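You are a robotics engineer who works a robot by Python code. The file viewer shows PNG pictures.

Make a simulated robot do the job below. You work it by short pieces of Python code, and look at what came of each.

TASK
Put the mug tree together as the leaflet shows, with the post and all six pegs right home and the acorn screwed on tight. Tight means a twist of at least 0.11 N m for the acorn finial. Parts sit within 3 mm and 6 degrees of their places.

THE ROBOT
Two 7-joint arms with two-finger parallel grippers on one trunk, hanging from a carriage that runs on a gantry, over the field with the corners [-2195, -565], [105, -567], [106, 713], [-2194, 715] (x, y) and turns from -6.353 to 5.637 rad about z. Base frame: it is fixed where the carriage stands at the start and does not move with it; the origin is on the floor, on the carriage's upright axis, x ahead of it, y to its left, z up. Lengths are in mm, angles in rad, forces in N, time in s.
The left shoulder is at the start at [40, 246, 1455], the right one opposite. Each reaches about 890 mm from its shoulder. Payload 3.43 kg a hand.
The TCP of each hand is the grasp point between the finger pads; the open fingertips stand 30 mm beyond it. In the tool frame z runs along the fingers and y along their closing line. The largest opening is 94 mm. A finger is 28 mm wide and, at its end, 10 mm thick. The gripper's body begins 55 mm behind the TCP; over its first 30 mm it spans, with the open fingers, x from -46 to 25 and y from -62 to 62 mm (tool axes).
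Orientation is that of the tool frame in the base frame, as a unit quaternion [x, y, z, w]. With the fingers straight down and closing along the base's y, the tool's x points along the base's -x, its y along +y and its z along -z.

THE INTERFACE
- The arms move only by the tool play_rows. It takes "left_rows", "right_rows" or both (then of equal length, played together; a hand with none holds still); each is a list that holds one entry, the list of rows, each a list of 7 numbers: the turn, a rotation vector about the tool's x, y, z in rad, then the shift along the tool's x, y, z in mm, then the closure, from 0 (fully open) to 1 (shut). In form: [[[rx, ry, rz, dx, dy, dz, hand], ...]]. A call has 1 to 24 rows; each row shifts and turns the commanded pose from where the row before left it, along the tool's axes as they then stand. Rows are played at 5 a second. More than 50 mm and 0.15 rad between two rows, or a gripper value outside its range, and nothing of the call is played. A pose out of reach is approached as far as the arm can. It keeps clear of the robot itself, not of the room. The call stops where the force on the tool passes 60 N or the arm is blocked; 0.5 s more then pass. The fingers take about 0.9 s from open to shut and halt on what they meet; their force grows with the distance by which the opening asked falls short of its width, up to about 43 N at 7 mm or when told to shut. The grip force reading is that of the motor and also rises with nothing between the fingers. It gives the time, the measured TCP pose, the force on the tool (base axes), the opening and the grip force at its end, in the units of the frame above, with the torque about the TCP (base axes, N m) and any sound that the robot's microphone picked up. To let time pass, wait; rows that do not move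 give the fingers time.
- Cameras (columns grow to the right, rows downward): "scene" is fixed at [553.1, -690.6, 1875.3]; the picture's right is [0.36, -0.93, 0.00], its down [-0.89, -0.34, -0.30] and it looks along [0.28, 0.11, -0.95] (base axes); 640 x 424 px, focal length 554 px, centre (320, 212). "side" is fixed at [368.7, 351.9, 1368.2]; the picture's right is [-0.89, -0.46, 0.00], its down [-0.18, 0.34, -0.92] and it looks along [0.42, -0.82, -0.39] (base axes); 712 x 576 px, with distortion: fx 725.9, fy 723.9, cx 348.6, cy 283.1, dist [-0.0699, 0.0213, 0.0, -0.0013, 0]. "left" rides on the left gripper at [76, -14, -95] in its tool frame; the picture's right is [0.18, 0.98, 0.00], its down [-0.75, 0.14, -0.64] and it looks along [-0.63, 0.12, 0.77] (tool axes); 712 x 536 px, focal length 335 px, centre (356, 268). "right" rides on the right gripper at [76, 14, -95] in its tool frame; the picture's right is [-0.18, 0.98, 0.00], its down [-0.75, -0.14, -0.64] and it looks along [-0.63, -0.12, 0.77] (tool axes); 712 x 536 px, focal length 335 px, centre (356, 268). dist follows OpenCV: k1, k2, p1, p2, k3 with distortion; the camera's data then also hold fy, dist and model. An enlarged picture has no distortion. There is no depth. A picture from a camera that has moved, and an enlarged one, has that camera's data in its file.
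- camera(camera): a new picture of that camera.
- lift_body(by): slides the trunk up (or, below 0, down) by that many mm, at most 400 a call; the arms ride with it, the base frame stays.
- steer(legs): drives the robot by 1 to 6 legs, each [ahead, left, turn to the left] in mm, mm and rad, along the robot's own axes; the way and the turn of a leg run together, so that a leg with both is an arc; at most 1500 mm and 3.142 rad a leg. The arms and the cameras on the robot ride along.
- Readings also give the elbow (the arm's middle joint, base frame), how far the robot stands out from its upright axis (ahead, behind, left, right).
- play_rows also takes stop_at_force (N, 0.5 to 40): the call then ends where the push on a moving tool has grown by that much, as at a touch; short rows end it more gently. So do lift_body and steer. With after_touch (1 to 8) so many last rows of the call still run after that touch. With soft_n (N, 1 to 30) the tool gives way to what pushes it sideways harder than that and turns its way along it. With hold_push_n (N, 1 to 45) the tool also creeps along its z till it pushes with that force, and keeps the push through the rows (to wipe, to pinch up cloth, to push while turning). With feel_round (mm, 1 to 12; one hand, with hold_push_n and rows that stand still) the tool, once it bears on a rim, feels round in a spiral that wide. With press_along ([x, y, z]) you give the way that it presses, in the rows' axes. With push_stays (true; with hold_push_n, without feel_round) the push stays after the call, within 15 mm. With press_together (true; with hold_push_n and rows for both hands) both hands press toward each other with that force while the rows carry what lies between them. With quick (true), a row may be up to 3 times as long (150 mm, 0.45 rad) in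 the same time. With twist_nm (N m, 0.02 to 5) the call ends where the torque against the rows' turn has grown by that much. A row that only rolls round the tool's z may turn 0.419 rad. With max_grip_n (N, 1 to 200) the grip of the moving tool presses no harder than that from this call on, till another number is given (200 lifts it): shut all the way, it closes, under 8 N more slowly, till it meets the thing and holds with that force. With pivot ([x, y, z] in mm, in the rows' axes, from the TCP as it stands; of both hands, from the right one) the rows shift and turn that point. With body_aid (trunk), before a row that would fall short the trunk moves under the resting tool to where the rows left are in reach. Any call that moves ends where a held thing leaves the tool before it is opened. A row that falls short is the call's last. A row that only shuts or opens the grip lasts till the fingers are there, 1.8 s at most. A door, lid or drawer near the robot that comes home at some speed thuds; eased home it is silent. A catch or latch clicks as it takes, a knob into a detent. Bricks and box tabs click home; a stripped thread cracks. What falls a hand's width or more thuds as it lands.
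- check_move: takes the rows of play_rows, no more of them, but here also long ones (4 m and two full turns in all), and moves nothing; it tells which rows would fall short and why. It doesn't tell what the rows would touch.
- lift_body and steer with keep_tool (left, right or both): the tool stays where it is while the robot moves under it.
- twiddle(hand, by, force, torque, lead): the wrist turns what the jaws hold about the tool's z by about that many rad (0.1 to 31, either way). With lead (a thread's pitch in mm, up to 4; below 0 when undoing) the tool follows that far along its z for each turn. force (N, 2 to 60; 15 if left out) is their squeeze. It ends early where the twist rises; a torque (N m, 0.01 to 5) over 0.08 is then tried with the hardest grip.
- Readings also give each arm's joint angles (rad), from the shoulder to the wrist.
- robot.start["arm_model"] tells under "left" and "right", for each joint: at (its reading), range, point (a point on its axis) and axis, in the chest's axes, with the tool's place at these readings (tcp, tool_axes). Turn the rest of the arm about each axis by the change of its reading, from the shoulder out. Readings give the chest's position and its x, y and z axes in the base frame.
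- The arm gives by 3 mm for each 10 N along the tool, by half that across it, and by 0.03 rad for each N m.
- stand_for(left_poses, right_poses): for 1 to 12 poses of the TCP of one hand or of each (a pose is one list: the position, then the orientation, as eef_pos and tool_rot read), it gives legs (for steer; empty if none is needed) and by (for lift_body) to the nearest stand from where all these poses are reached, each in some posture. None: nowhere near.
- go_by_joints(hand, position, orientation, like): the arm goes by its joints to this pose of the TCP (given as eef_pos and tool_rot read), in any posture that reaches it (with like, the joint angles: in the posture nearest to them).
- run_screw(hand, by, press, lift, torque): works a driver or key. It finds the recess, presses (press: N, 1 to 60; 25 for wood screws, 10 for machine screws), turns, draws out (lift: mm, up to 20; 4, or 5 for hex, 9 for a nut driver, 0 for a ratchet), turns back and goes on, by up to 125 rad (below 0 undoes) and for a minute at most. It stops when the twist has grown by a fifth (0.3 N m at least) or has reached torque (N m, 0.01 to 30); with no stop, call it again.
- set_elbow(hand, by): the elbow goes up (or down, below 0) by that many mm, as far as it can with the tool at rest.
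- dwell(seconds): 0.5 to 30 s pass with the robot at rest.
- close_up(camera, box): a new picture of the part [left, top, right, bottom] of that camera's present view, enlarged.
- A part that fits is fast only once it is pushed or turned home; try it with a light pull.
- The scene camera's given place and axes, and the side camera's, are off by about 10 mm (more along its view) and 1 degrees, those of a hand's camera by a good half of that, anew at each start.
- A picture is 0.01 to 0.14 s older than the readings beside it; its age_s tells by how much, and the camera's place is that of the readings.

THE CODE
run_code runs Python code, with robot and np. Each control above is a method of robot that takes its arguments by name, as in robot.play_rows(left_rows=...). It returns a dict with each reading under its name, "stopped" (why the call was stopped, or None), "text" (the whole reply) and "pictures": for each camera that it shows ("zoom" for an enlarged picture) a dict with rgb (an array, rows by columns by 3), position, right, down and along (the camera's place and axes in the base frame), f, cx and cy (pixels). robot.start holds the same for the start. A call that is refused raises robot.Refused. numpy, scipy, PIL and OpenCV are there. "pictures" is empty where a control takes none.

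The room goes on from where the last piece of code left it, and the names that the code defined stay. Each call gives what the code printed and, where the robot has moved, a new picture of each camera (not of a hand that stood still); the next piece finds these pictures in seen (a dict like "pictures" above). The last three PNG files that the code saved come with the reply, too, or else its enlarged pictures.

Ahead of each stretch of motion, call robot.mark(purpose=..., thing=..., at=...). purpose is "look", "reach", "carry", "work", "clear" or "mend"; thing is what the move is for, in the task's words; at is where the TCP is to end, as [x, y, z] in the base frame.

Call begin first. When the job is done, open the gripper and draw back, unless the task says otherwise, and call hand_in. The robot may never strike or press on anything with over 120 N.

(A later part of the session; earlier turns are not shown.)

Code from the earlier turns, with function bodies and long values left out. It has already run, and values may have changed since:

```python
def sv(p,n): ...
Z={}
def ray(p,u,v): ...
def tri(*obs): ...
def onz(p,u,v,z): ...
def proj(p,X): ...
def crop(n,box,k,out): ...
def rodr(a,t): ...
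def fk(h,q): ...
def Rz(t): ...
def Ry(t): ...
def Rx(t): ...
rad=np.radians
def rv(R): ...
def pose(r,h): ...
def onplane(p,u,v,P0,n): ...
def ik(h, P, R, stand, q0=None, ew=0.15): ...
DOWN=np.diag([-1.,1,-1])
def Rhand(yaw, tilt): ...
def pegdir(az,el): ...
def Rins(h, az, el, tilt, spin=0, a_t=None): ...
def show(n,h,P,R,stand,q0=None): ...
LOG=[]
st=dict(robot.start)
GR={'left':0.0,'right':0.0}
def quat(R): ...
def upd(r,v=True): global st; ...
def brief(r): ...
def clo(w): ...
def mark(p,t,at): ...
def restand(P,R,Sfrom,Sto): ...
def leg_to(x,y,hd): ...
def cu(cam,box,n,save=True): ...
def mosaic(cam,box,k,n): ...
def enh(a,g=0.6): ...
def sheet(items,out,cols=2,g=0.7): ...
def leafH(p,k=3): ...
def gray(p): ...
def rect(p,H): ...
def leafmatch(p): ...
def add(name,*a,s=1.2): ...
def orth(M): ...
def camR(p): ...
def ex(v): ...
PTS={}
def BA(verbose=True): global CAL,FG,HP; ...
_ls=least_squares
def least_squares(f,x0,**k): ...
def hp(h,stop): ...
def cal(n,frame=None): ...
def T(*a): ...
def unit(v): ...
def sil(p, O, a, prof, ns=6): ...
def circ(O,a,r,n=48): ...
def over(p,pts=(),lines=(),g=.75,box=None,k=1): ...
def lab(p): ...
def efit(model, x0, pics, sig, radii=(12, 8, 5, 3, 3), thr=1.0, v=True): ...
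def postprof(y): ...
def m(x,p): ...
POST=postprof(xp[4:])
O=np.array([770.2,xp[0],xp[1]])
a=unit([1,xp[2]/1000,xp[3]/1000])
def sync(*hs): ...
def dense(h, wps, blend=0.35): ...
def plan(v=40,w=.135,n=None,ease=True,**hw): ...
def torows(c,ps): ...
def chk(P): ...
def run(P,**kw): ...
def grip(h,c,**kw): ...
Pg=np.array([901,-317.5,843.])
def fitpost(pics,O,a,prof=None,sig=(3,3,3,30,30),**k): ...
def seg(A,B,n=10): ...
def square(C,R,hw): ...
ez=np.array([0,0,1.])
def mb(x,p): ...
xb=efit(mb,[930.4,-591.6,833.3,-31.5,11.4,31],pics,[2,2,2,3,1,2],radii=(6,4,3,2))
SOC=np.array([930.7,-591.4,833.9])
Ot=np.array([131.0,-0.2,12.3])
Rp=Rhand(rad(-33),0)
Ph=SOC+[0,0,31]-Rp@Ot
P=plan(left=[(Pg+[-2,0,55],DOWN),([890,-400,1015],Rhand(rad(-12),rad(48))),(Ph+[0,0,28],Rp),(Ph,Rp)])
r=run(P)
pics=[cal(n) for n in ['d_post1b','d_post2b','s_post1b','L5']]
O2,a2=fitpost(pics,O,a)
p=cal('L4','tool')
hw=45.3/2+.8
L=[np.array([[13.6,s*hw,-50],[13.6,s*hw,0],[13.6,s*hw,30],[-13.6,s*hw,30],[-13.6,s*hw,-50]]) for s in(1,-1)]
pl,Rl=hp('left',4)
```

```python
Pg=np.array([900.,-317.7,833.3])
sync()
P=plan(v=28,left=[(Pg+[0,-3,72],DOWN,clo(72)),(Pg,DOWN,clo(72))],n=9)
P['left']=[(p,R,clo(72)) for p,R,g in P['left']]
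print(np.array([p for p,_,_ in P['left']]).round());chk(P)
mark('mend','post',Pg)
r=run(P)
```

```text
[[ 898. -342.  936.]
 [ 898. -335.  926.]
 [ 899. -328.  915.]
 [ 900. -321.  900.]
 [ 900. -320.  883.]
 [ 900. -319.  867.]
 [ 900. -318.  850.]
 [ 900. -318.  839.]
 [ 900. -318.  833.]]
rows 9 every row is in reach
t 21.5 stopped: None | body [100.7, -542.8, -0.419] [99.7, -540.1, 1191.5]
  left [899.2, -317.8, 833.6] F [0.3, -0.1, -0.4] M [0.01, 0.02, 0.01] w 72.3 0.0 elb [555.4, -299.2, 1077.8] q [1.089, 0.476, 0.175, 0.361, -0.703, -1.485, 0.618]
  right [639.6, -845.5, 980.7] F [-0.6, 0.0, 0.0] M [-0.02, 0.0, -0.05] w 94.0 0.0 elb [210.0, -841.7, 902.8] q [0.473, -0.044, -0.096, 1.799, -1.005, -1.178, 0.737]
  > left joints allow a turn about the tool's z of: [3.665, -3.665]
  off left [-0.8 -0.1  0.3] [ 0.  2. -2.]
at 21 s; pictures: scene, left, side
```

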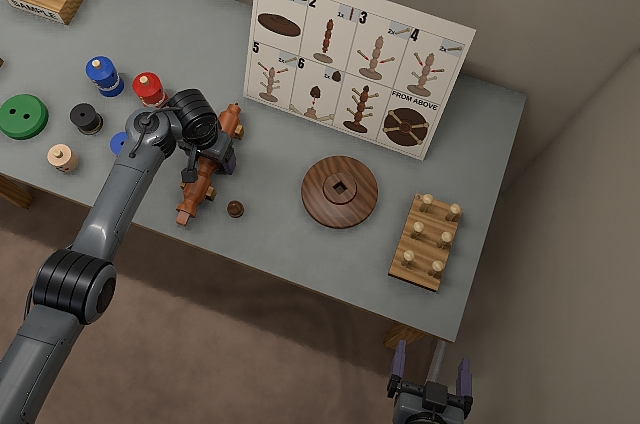

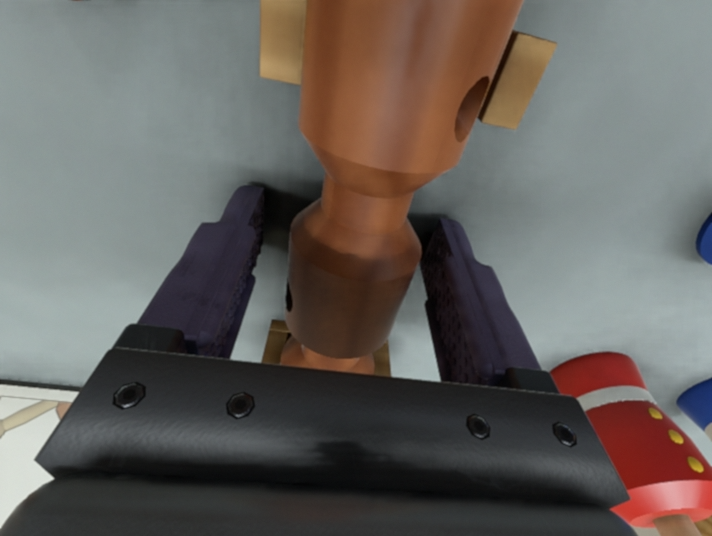

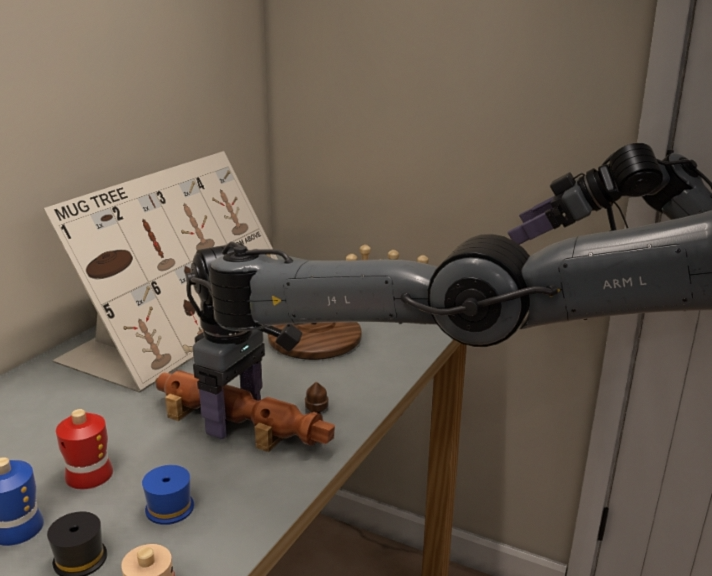

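```python
r=grip('left',1.0)
mosaic('left',[230,0,560,380],2,'L6')
p,R=pose(st,'left')
Ot,at=fitpost([cal('L6','tool')],R.T@(O2-p),R.T@a2);print(Ot,at,R.T@(O2-p))
def rel(n=2,still=0,**kw):
    # small relative moves, given in base axes: hand=(shift, turn)
    rows={};hs=[h for h in('left','right') if h in kw]
    for h in hs:
        d=kw.pop(h);d,w=(d if isinstance(d,tuple) else (d,np.zeros(3)));p,R=pose(st,h)
        u=np.linspace(0,1,n+1)[1:] if np.isscalar(n) else np.cumsum(n)/np.sum(n)
        rows[h+'_rows']=[torows((p,R),[(p+np.asarray(d,float)*t,ex(np.asarray(w,float)*t)@R,GR[h]) for t in u])+[[0,0,0,0,0,0,GR[h]]]*still]
    r=upd(robot.play_rows(**rows,**kw));sync();return r
mark('mend','post',Pg+[0,0,10])
r=rel(left=[0,0,10],n=[1,2,3,4],still=2)
mosaic('left',[230,0,560,380],2,'L7')
print(fitpost([cal('L7','tool')],Ot,at))
```

```text
t 22.7 stopped: None | body [100.7, -542.7, -0.419] [99.6, -539.7, 1191.5]
  left [900.8, -318.7, 833.3] F [-0.5, 3.2, -0.1] M [0.01, -0.01, -0.08] w 49.4 42.7 elb [556.9, -300.3, 1081.9] q [1.091, 0.476, 0.173, 0.358, -0.698, -1.484, 0.613]
  right [639.9, -846.1, 980.2] F [0.6, 0.0, 0.1] M [0.01, -0.02, 0.01] w 94.0 0.0 elb [210.0, -841.7, 902.8] q [0.473, -0.044, -0.096, 1.799, -1.005, -1.178, 0.737]
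  > left_mean force: [-0.34, 0.91, 0.28]
  > right_mean force: [0.28, 0.11, -0.37]
  > left joints allow a turn about the tool's z of: [3.665, -3.665]
fit [-1.01 -0.66 -1.45 -9.52  2.97] 
 +- [0.1  0.11 0.29 3.38 1.13] [(74, 0.29)]
[130.416  -0.298   2.41 ] [-1.     0.002  0.008] [131.426   0.358   3.856]
t 24.0 stopped: None | body [100.7, -542.8, -0.419] [99.6, -539.9, 1191.5]
  left [899.8, -319.4, 843.9] F [-0.9, 1.2, -1.3] M [-0.03, -0.02, 0.0] w 49.4 42.8 elb [558.2, -297.2, 1079.3] q [1.091, 0.476, 0.192, 0.382, -0.742, -1.515, 0.649]
  right [639.9, -846.4, 980.4] F [-0.2, 0.0, 0.0] M [-0.02, 0.0, -0.01] w 94.0 0.0 elb [210.0, -841.7, 902.8] q [0.473, -0.044, -0.096, 1.799, -1.005, -1.178, 0.737]
  > left_mean force: [-0.01, 1.83, -1.65]
  > right_mean force: [0.01, -0.21, 0.25]
  > left joints allow a turn about the tool's z of: [3.665, -3.665]
fit [-0.13 -0.05  0.18 -0.51 -0.77] 
 +- [0.11 0.11 0.29 3.27 1.08] [(75, 0.28)]
(array([130.29 ,  -0.352,   2.592]), array([-1.   ,  0.002,  0.009]))
at 24 s; pictures: scene, left, side, 145_zoom.png, 147_zoom.png, 148_zoom.png
```

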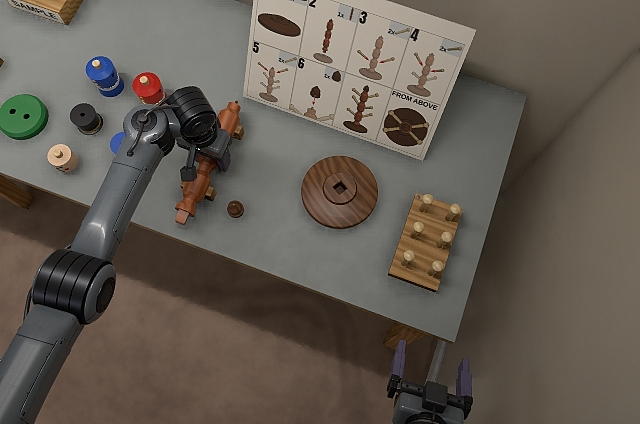

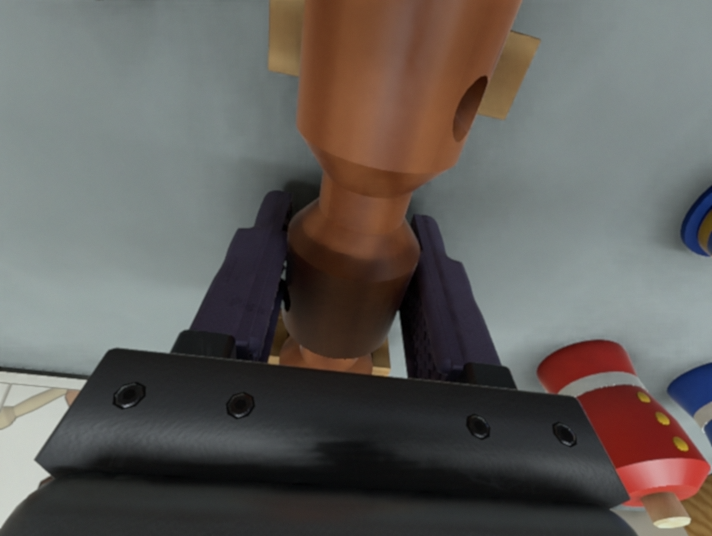

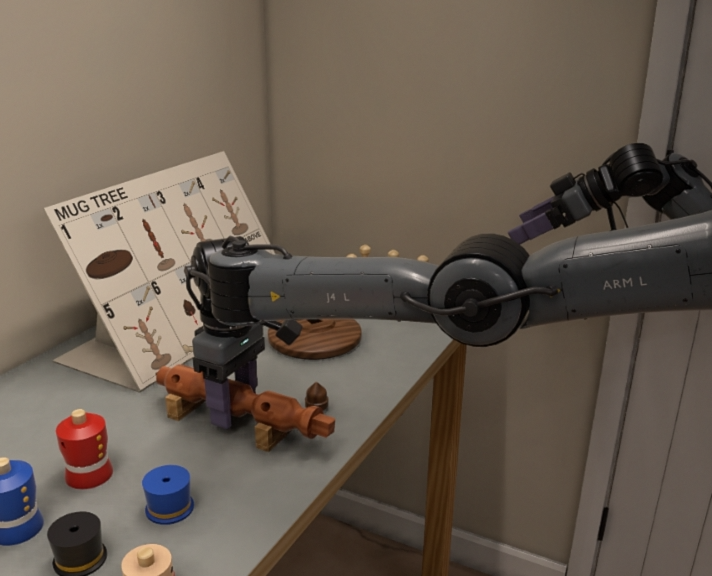

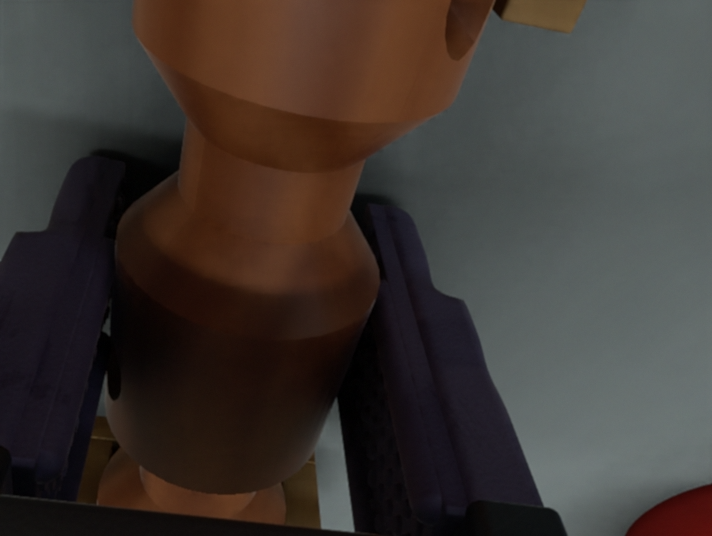

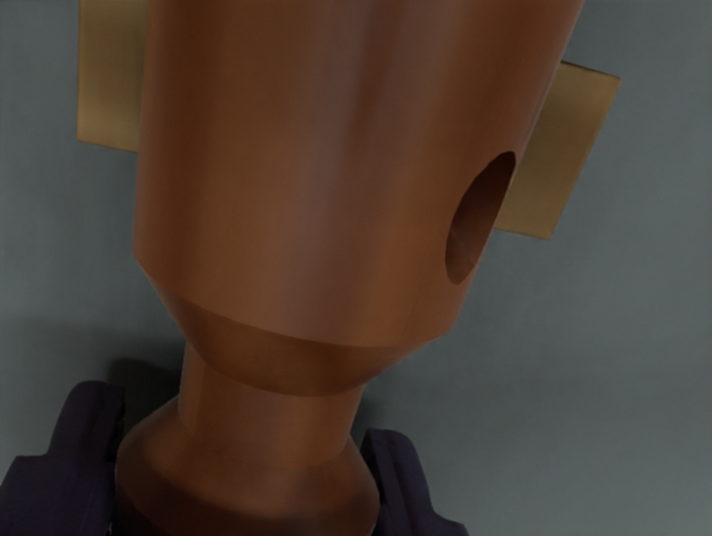

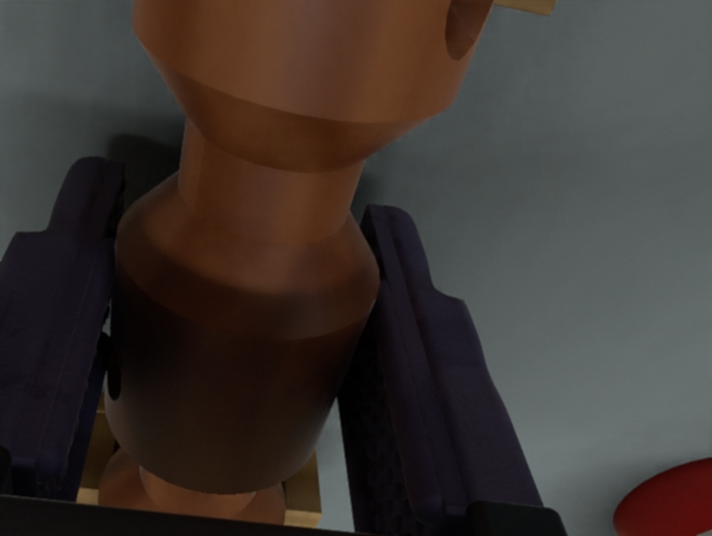

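```python
p,R=pose(st,'left')
X=onplane(cal('d_post1b'),132,280,O2+22.6*np.array([0,np.cos(.68),np.sin(.68)]),np.array([0,np.cos(.68),np.sin(.68)]))-O2;print('roll',np.degrees(np.arctan2(X[2],X[1]))-30.5)
Ot=np.array([130.3,-0.3,3.0])
Rp=Rhand(rad(-41),0);Ph=SOC+[0,0,32]-Rp@Ot
sync()
P=plan(v=28,w=.11,left=[(Pg+[-1,0,62],DOWN),([890,-400,1015],Rhand(rad(-15),rad(48))),(Ph+[0,0,28],Rp),(Ph,Rp)]);chk(P)
mark('carry','post',Ph)
r=run(P)
```

```text
roll 9.697480518800049
rows 20 every row is in reach
t 28.5 stopped: None | body [100.7, -542.8, -0.419] [99.6, -540.1, 1191.0]
  left [928.2, -589.4, 996.5] F [0.4, 0.5, -2.3] M [0.0, 0.01, -0.01] w 49.4 43.4 elb [455.6, -351.2, 930.1] q [0.579, 0.206, 0.124, 1.257, -0.518, -0.201, 0.23]
  right [639.8, -846.6, 980.3] F [0.2, 0.5, -1.2] M [-0.02, -0.02, -0.01] w 94.0 0.1 elb [210.4, -837.2, 902.4] q [0.473, -0.045, -0.094, 1.799, -1.007, -1.18, 0.737]
  > left joints allow a turn about the tool's z of: [4.887, -3.84]
  off left [-0.4 -0.2  0.3] [-1. -4.  2.]
at 28 s; pictures: scene, left, side
```

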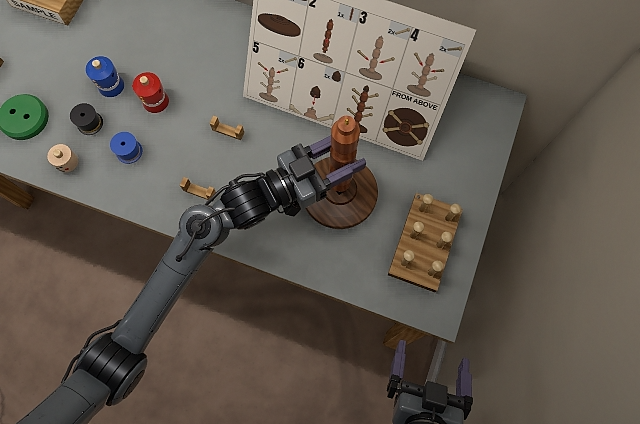

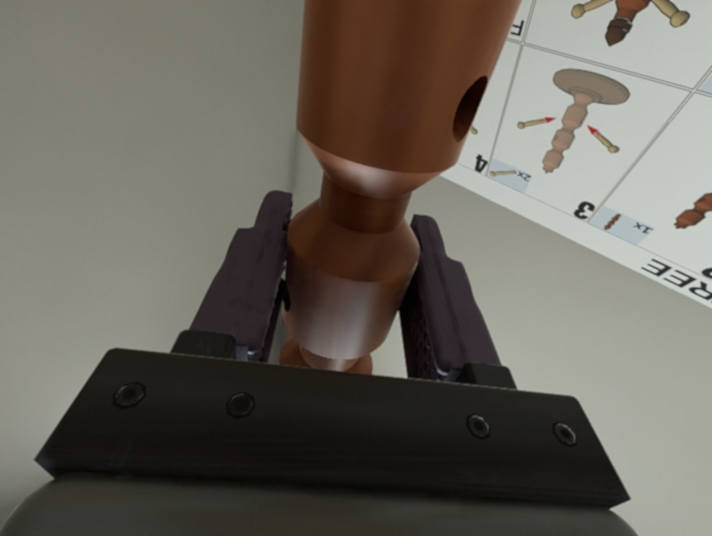

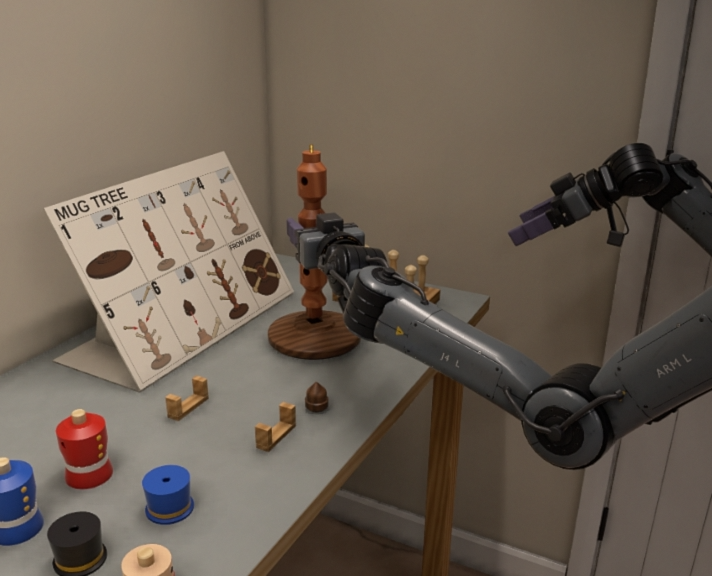

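```python
def reloc(h,n,extra=()):
    # true pose of a resting hand from the leaflet print in its camera
    p=Z[n];o=leafmatch(cal(n));ks=[k for k in o if k in PTS]
    X=np.array([PTS[k] for k in ks]+[e[0] for e in extra]);U=np.array([o[k] for k in ks]+[e[1:] for e in extra])
    a,B=pose(LOG[p['stop']-1],h);key=(h,p['stop'])
    if len(X)<3: print('few');return
    def f(y):
        x=y-1;HP[key]=(a+x[:3],B@ex(x[3:]/1000));return np.r_[(proj(cal(n),X)-U).ravel()/.4,x/[.5,.5,.5,1.2,1.2,1.2]]
    s=_ls(f,np.ones(6),loss='soft_l1');f(s.x);print('reloc',h,len(X),(s.x-1).round(2),'rms',np.sqrt(np.mean(s.fun[:-6]**2))*.4)
mosaic('right',[400,60,712,290],3,'R3');reloc('right','R3')
mosaic('right',[480,40,600,200],6,'R3b');mosaic('side',[260,135,370,350],6,'D3');mosaic('scene',[290,105,395,205],6,'S3')
pics=[cal(n) for n in ['R3b','D3','S3']]
p,R=pose(st,'left')
def tenon(O,Rm):
    return np.array([seg(O+Rm@[10*s,10*t,-3],O+Rm@[10*s,10*t,-22],8) for s,t in[(1,1),(-1,1),(-1,-1),(1,-1)]])
def mp(x,q):
    O=x[:3];Rm=ex([x[3]/1000,x[4]/1000,0])@Rz(rad(x[5]))
    return np.concatenate([sil(q,O,Rm[:,2],POST,8).reshape(-1,8,3),tenon(O,Rm)])
x=efit(mp,[*(p+R@Ot),0,0,-31.5],pics,[2,2,2,20,20,3],radii=(8,5,3,3))
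o=[over(q,[mp(x,q),mb(xb,q)],box=b,k=k) for q,b,k in zip(pics,[(250,100,680,600),(170,900,500,1250),(150,0,450,600)],[1.5,2,1.2])]
sheet(o,'o11.png',cols=3)
```

```text
reloc right 33 [-0.11  0.79 -0.04 -0.58  1.22 -0.03] rms 0.2157868236951886
fit [ 930.69 -590.34  865.87   -1.57   -0.16  -29.48] 
 +- [0.04 0.03 0.04 0.28 0.3  0.21] [(133, 0.25), (218, 0.49), (106, 0.5)]
at 28 s; pictures: o11.png
```

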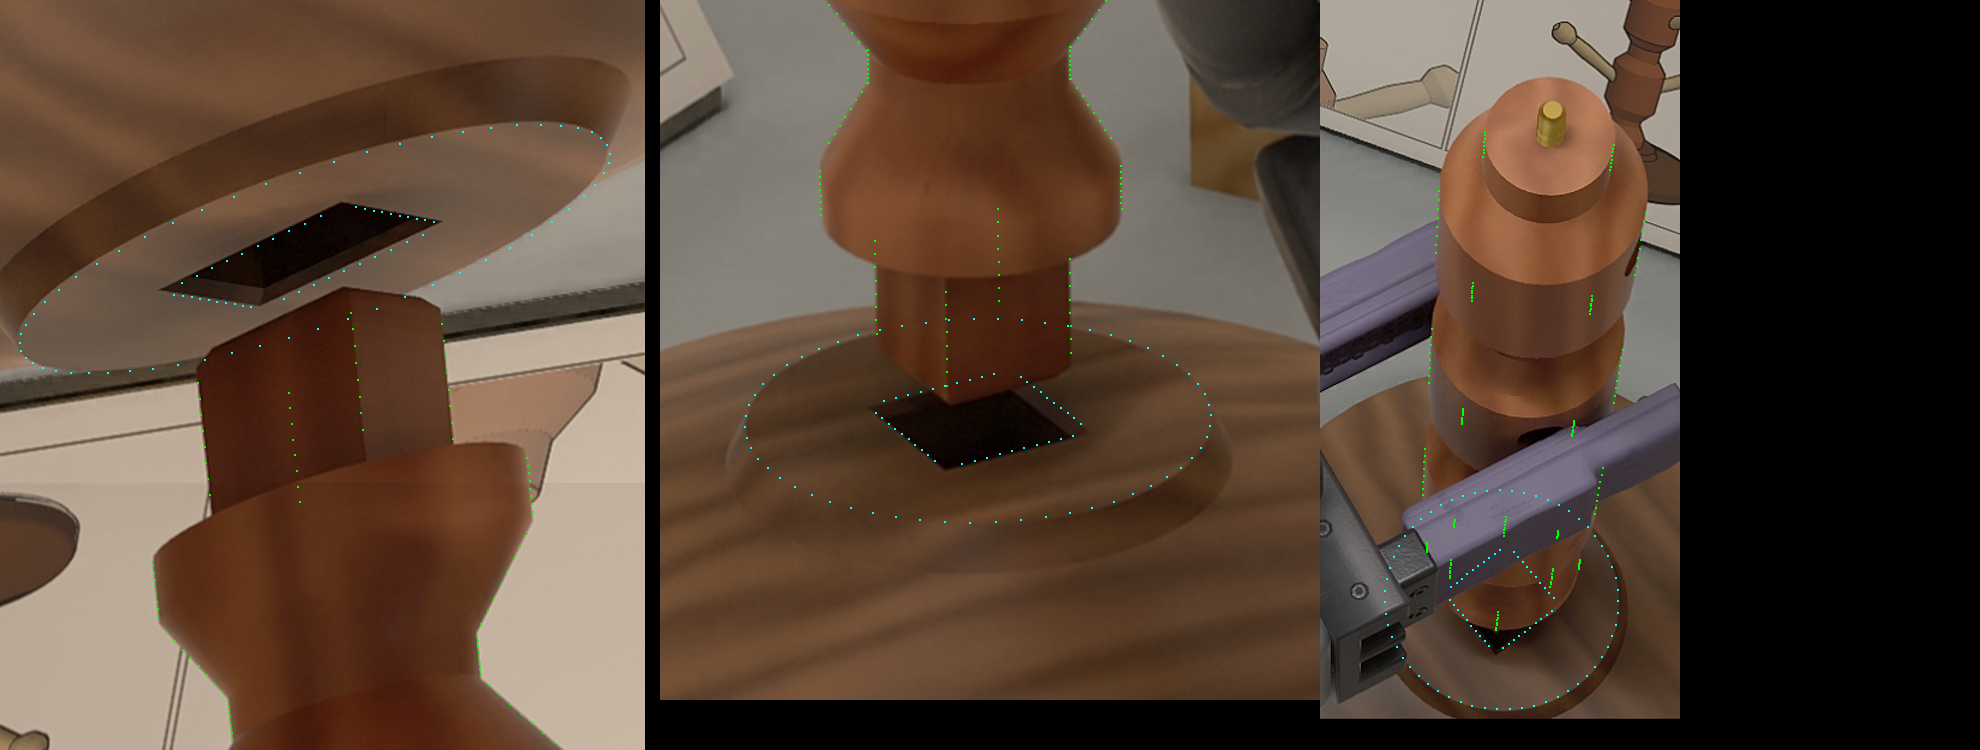

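```python
def path(still=0,**kw):
    # hand=[(shift, turn), ...] from the present pose, in base axes
    rows={}
    for h in [h for h in('left','right') if h in kw]:
        p,R=pose(st,h);L=[w if isinstance(w,tuple) else (w,np.zeros(3)) for w in kw.pop(h)]
        rows[h+'_rows']=[torows((p,R),[(p+np.asarray(d,float),ex(np.asarray(w,float))@R,GR[h]) for d,w in L])+[[0,0,0,0,0,0,GR[h]]]*still]
    r=upd(robot.play_rows(**rows,**kw));sync();return r
w=np.array([0.0015,0,rad(-1.8)]);p0=pose(st,'left')[0]
mark('work','post',p0+[0,-1.2,-32])
r=path(left=[([0,-1.2,-z],w) for z in(3,7,11,15,19,23,26,28,30,32,33)],still=2,stop_at_force=12)
cu('side',[260,265,378,360],'d',False);cu('right',[490,40,608,129],'r',False);sheet(['d','r'],'o12.png')
```

```text
t 31.2 stopped: None | body [100.7, -542.8, -0.419] [99.7, -540.0, 1191.0]
  left [928.9, -589.8, 963.6] F [0.2, -0.6, -0.7] M [-0.02, 0.0, 0.02] w 49.4 43.0 elb [458.4, -346.9, 929.5] q [0.574, 0.216, 0.115, 1.171, -0.538, -0.112, 0.201]
  right [639.9, -846.5, 980.3] F [0.1, -0.4, 0.3] M [0.0, -0.04, 0.04] w 94.0 0.0 elb [210.4, -837.2, 902.4] q [0.473, -0.045, -0.094, 1.799, -1.007, -1.18, 0.737]
  > left_mean force: [0.11, -0.26, -1.21]
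  > right_mean force: [0.15, 0.18, -0.11]
  > left joints allow a turn about the tool's z of: [4.887, -6.109]
at 31 s; pictures: scene, left, side, o12.png
```

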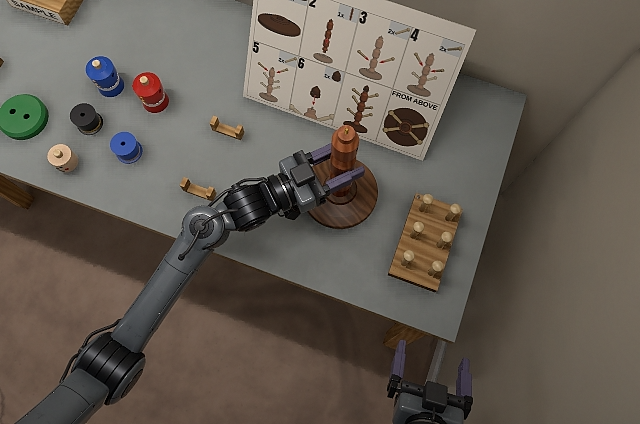

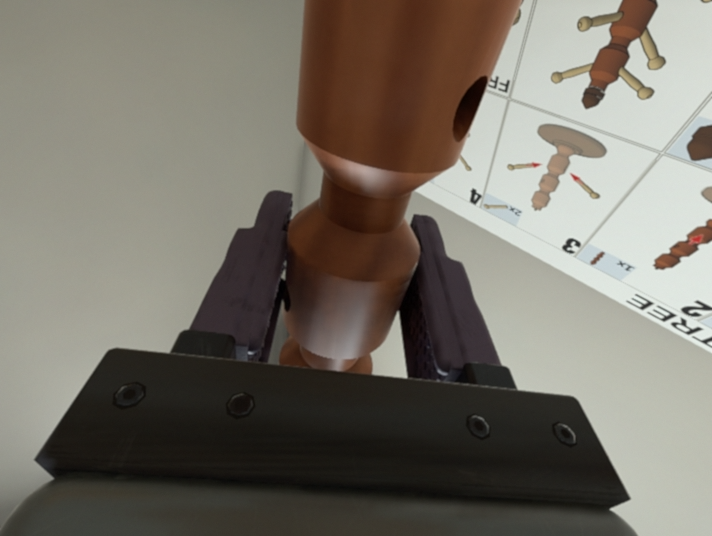

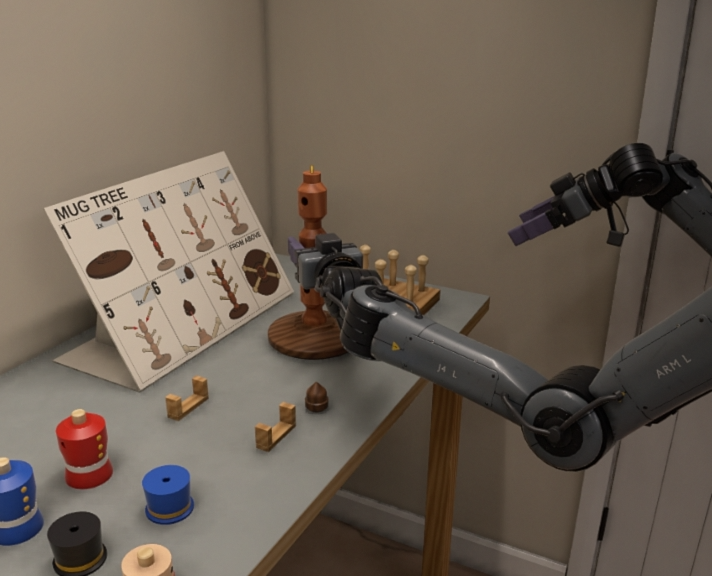

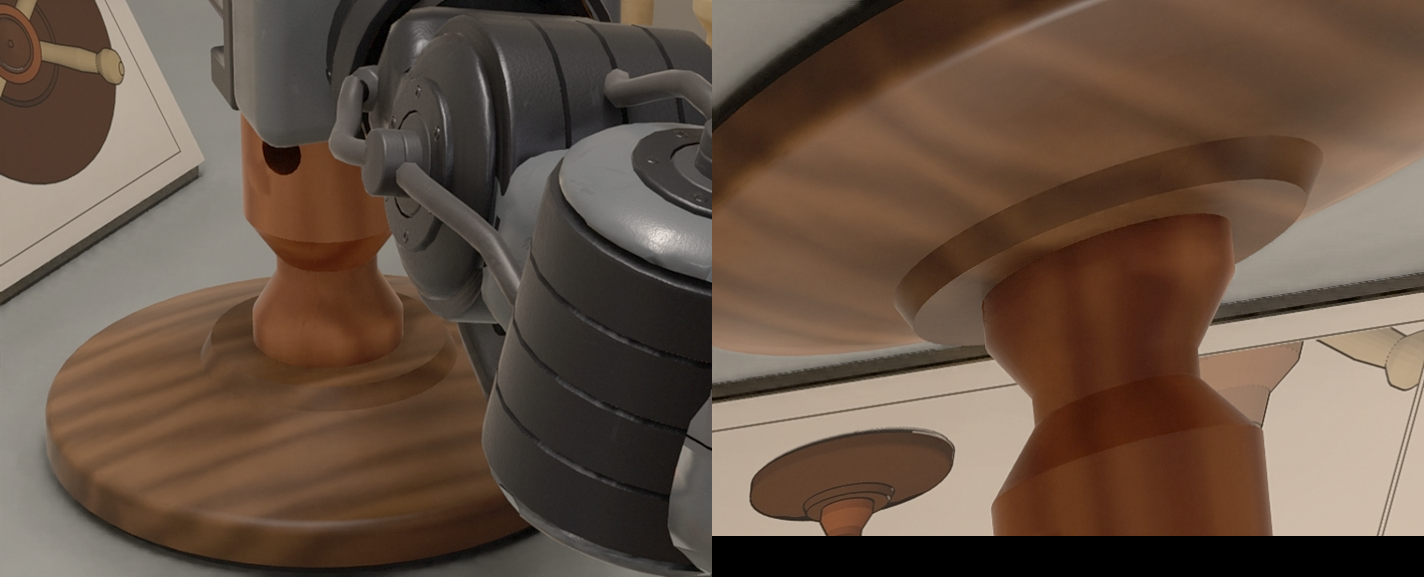

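```python
pics=[cal('d'),cal('r')];print(fitpost(pics,SOC,ez,radii=(8,5,3,3)))
p0=pose(st,'left')[0]
mark('work','post',p0+[0,0,-3])
r=path(left=[[0,0,-z] for z in np.arange(.7,6.1,.7)],still=2,stop_at_force=20)
cu('side',[260,265,378,360],'d',False);cu('right',[490,40,608,129],'r',False);sheet(['d','r'],'o13.png')
pics=[cal('d'),cal('r')];print(fitpost(pics,SOC,ez,radii=(8,5,3,3)))
mosaic('left',[230,0,560,380],2,'L8')
print(fitpost([cal('L8','tool')],Ot,at))
```

```text
fit [ 0.52 -0.77 -0.65 -3.48 -3.25] 
 +- [0.07 0.06 0.07 1.94 1.79] [(80, 0.51), (69, 0.29)]
(array([ 931.225, -592.169,  833.249]), array([0.003, 0.003, 1.   ]))
t 33.4 stopped: None | body [100.7, -542.8, -0.419] [100.1, -540.0, 1191.1]
  left [929.2, -589.7, 963.6] F [-4.1, 0.4, 10.6] M [0.08, 0.27, 0.07] w 49.4 42.9 elb [454.7, -347.0, 931.1] q [0.574, 0.216, 0.115, 1.171, -0.538, -0.11, 0.202]
  right [640.2, -846.7, 981.1] F [0.1, -0.6, 0.2] M [0.01, 0.01, 0.02] w 94.0 0.1 elb [208.2, -841.2, 905.1] q [0.473, -0.044, -0.094, 1.799, -1.007, -1.18, 0.737]
  > left_mean force: [-4.35, 0.4, 10.2]
  > right_mean force: [0.04, 0.13, 0.01]
  > left joints allow a turn about the tool's z of: [4.887, -6.109]
fit [ 0.59 -0.78 -0.08 -5.78 -4.44] 
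 +- [0.08 0.07 0.07 2.5  2.06] [(80, 0.98), (69, 0.26)]
(array([ 931.287, -592.184,  833.821]), array([0.006, 0.004, 1.   ]))
fit [-0.32 -0.04 -0.17 -1.71 -0.83] 
 +- [0.12 0.1  0.36 3.6  1.06] [(82, 0.46)]
(array([129.984,  -0.338,   2.83 ]), array([-1.   ,  0.002,  0.01 ]))
at 33 s; pictures: scene, left, side, o13.png
```

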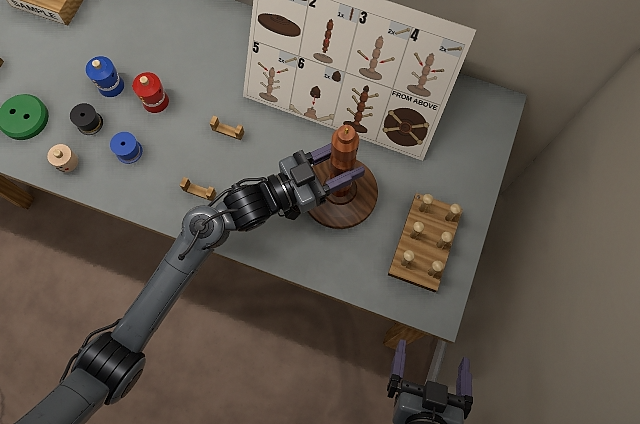

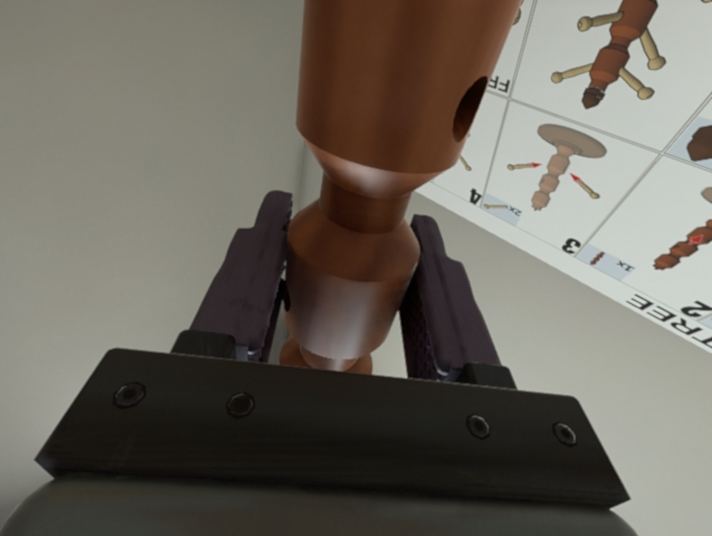

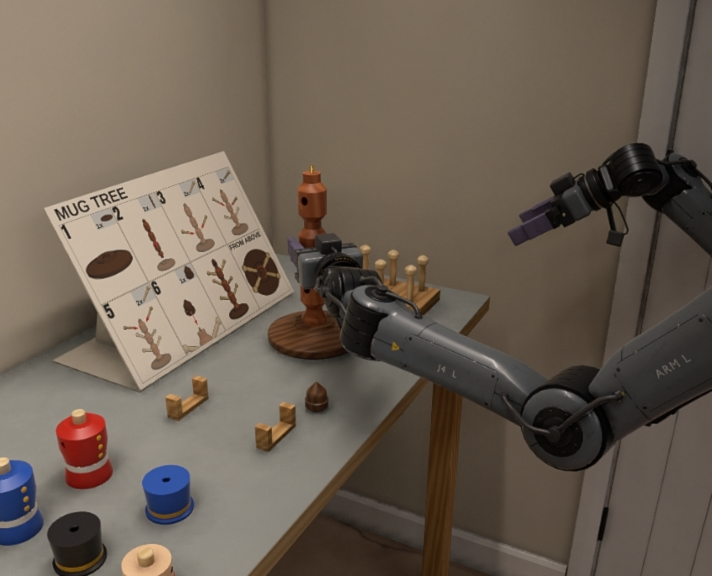

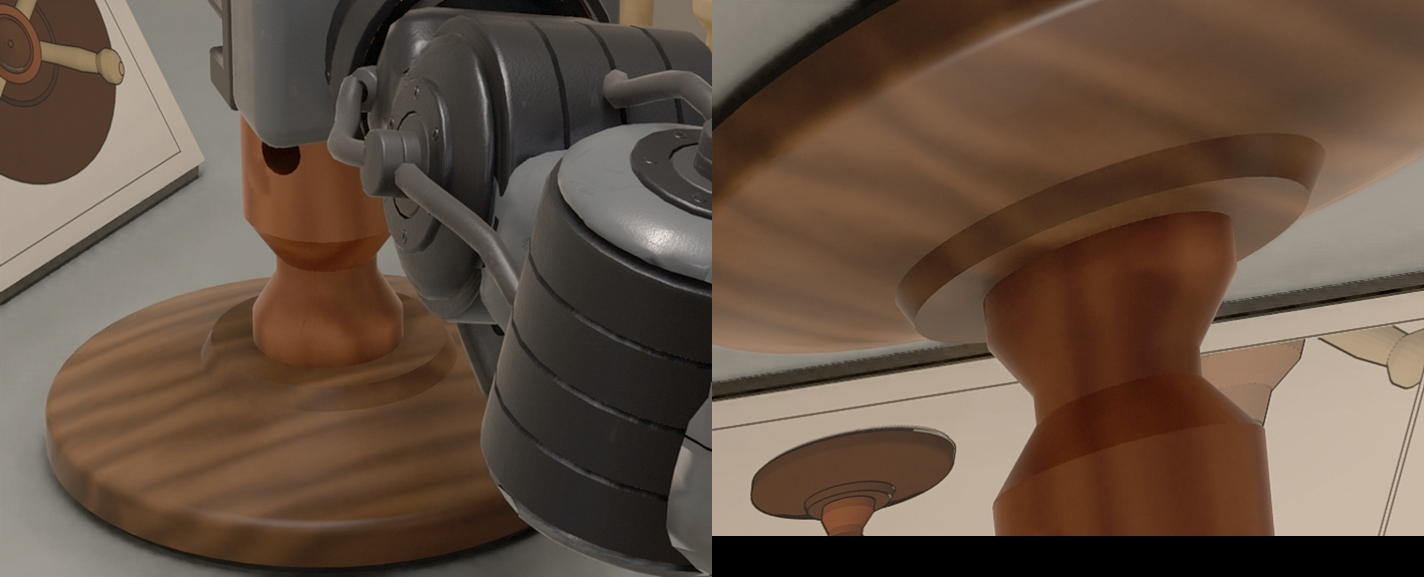

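```python
r=path(left=[[-.25*z,0,-z] for z in (1.5,3,4.5,5.5)],still=2,stop_at_force=20)
mark('work','post',p0+[0,0,4])
r=path(left=[[.09*z,0,z] for z in (4,8,11,13,15,17)],still=2,stop_at_force=35)
cu('side',[260,285,378,380],'d',False);cu('right',[490,0,668,134],'r',False);sheet(['d','r'],'o14.png')
```

```text
t 34.8 stopped: None | body [100.7, -542.8, -0.419] [101.8, -541.4, 1190.0]
  left [929.4, -589.9, 963.6] F [-5.4, 1.8, 17.2] M [0.06, 0.23, 0.0] w 49.4 42.4 elb [454.0, -346.0, 931.1] q [0.571, 0.215, 0.115, 1.169, -0.534, -0.099, 0.199]
  right [641.6, -846.5, 980.4] F [-0.6, -0.1, 0.0] M [0.02, 0.0, 0.02] w 94.0 0.0 elb [208.2, -841.2, 905.1] q [0.473, -0.044, -0.094, 1.799, -1.007, -1.18, 0.737]
  > left_mean force: [-5.0, 0.81, 18.11]
  > right_mean force: [0.04, 0.09, -0.35]
  > left joints allow a turn about the tool's z of: [4.887, -6.109]
t 36.6 stopped: None | body [100.7, -542.8, -0.419] [99.3, -539.9, 1191.0]
  left [929.6, -590.4, 969.7] F [1.1, -1.5, -2.7] M [-0.08, -0.12, 0.01] w 49.4 42.2 elb [458.5, -345.2, 931.8] q [0.578, 0.216, 0.113, 1.18, -0.538, -0.119, 0.208]
  right [638.9, -845.4, 980.7] F [0.5, 0.6, 0.7] M [-0.05, 0.02, -0.02] w 94.0 0.1 elb [211.4, -840.7, 904.2] q [0.475, -0.045, -0.094, 1.799, -1.009, -1.18, 0.737]
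  > left_mean force: [0.43, 0.14, -1.9]
  > right_mean force: [-0.1, -0.15, -0.09]
  > left joints allow a turn about the tool's z of: [4.887, -6.109]
at 37 s; pictures: scene, left, side, o14.png
```

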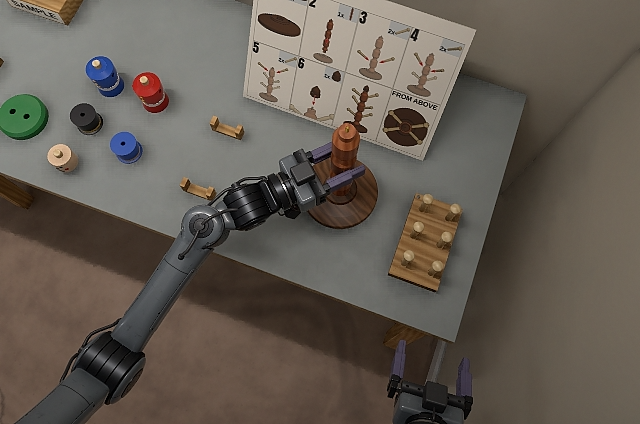

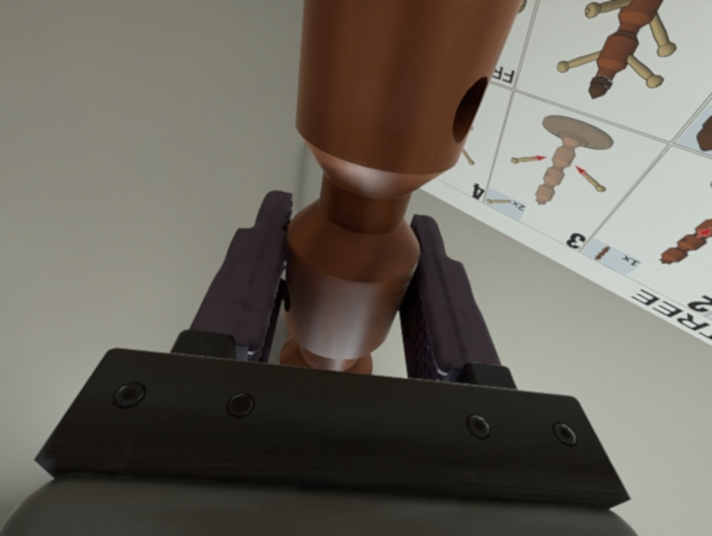

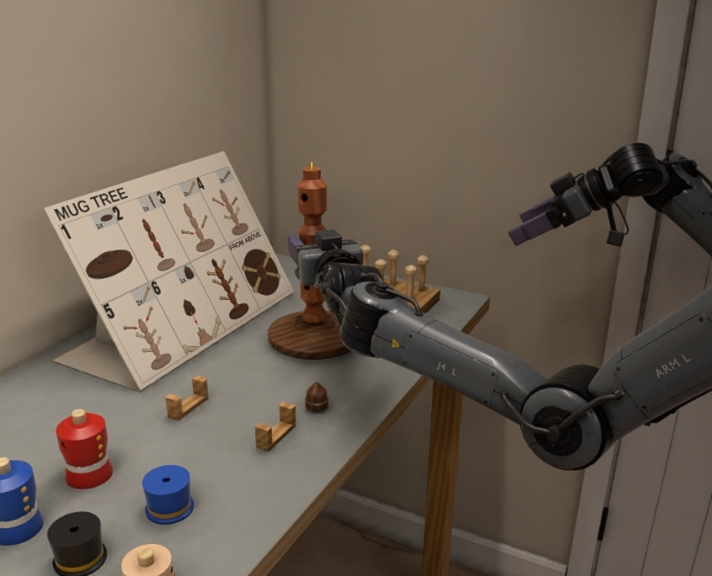

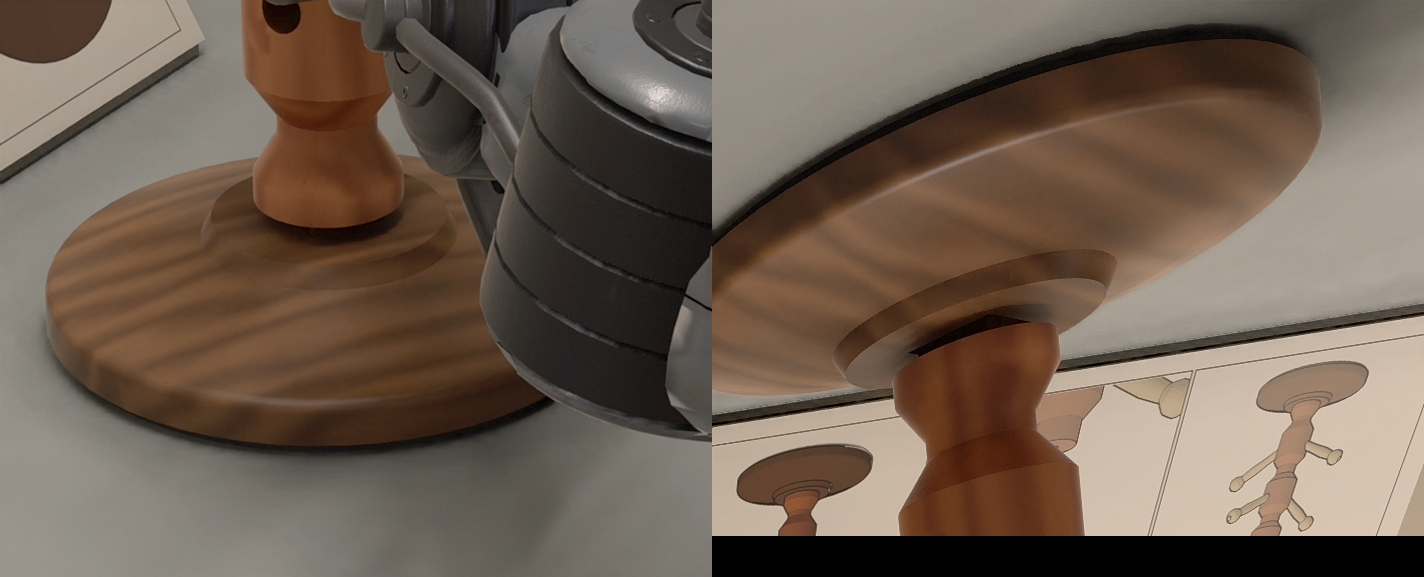

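```python
mark('mend','post',p0+[0,0,29])
r=path(left=[[0,0,z] for z in (6,15,21,23)])
mark('work','post',p0)
r=path(left=[[-.4,0,-z] for z in (5,10,15,20,25,29)]+[[-.4-.22*z,.03*z,-29-z] for z in (4,8,12,15,18,20,22)],still=2,stop_at_force=38)
mosaic('left',[230,0,560,380],2,'L8')
print(fitpost([cal('L8','tool')],Ot,at))
cu('side',[260,265,378,360],'d',False);cu('right',[490,40,608,129],'r',False);sheet(['d','r'],'o15.png')
pics=[cal('d')];print(fitpost(pics,SOC,ez,radii=(8,5,3,3),sig=(.5,.5,3,10,10)))
```

```text
t 37.7 stopped: None | body [100.7, -542.8, -0.419] [99.3, -539.9, 1191.0]
  left [927.7, -589.0, 992.6] F [-0.7, 0.7, -3.0] M [0.01, -0.02, -0.03] w 49.4 42.4 elb [458.5, -346.0, 932.1] q [0.59, 0.222, 0.117, 1.229, -0.55, -0.173, 0.241]
  right [638.9, -845.3, 980.5] F [-0.4, -0.6, 0.1] M [0.0, 0.0, 0.0] w 94.0 0.1 elb [208.0, -841.1, 904.0] q [0.473, -0.045, -0.094, 1.799, -1.009, -1.18, 0.737]
  > left joints allow a turn about the tool's z of: [4.887, -4.014]
t 40.9 stopped: None | body [100.7, -542.8, -0.419] [102.4, -540.9, 1190.1]
  left [928.2, -589.5, 960.2] F [-2.3, 0.3, 28.2] M [-0.16, 0.08, -0.04] w 49.1 42.4 elb [449.8, -344.8, 929.5] q [0.56, 0.215, 0.11, 1.164, -0.525, -0.065, 0.192]
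  right [642.7, -847.4, 981.2] F [0.4, 0.1, 0.9] M [-0.02, -0.01, 0.03] w 94.0 0.0 elb [208.4, -842.0, 904.4] q [0.473, -0.044, -0.094, 1.799, -1.005, -1.178, 0.737]
  > left_mean force: [-1.71, -0.87, 28.88]
  > right_mean force: [-0.1, 0.41, 0.48]
  > left joints allow a turn about the tool's z of: [4.887, -6.109]
fit [ -1.06  -0.3   -3.91 -28.    -2.51] 
 +- [0.17 0.08 0.3  3.15 0.85] [(66, 0.47)]
(array([129.239,  -0.6  ,  -0.912]), array([-0.999,  0.004,  0.036]))
fit [-0.27 -0.19 -0.72 -6.42  5.18] 
 +- [ 0.38  0.62  0.39  7.05 10.12] [(79, 0.46)]
(array([ 930.432, -591.589,  833.18 ]), array([ 0.006, -0.005,  1.   ]))
at 41 s; pictures: scene, left, side, o15.png
```

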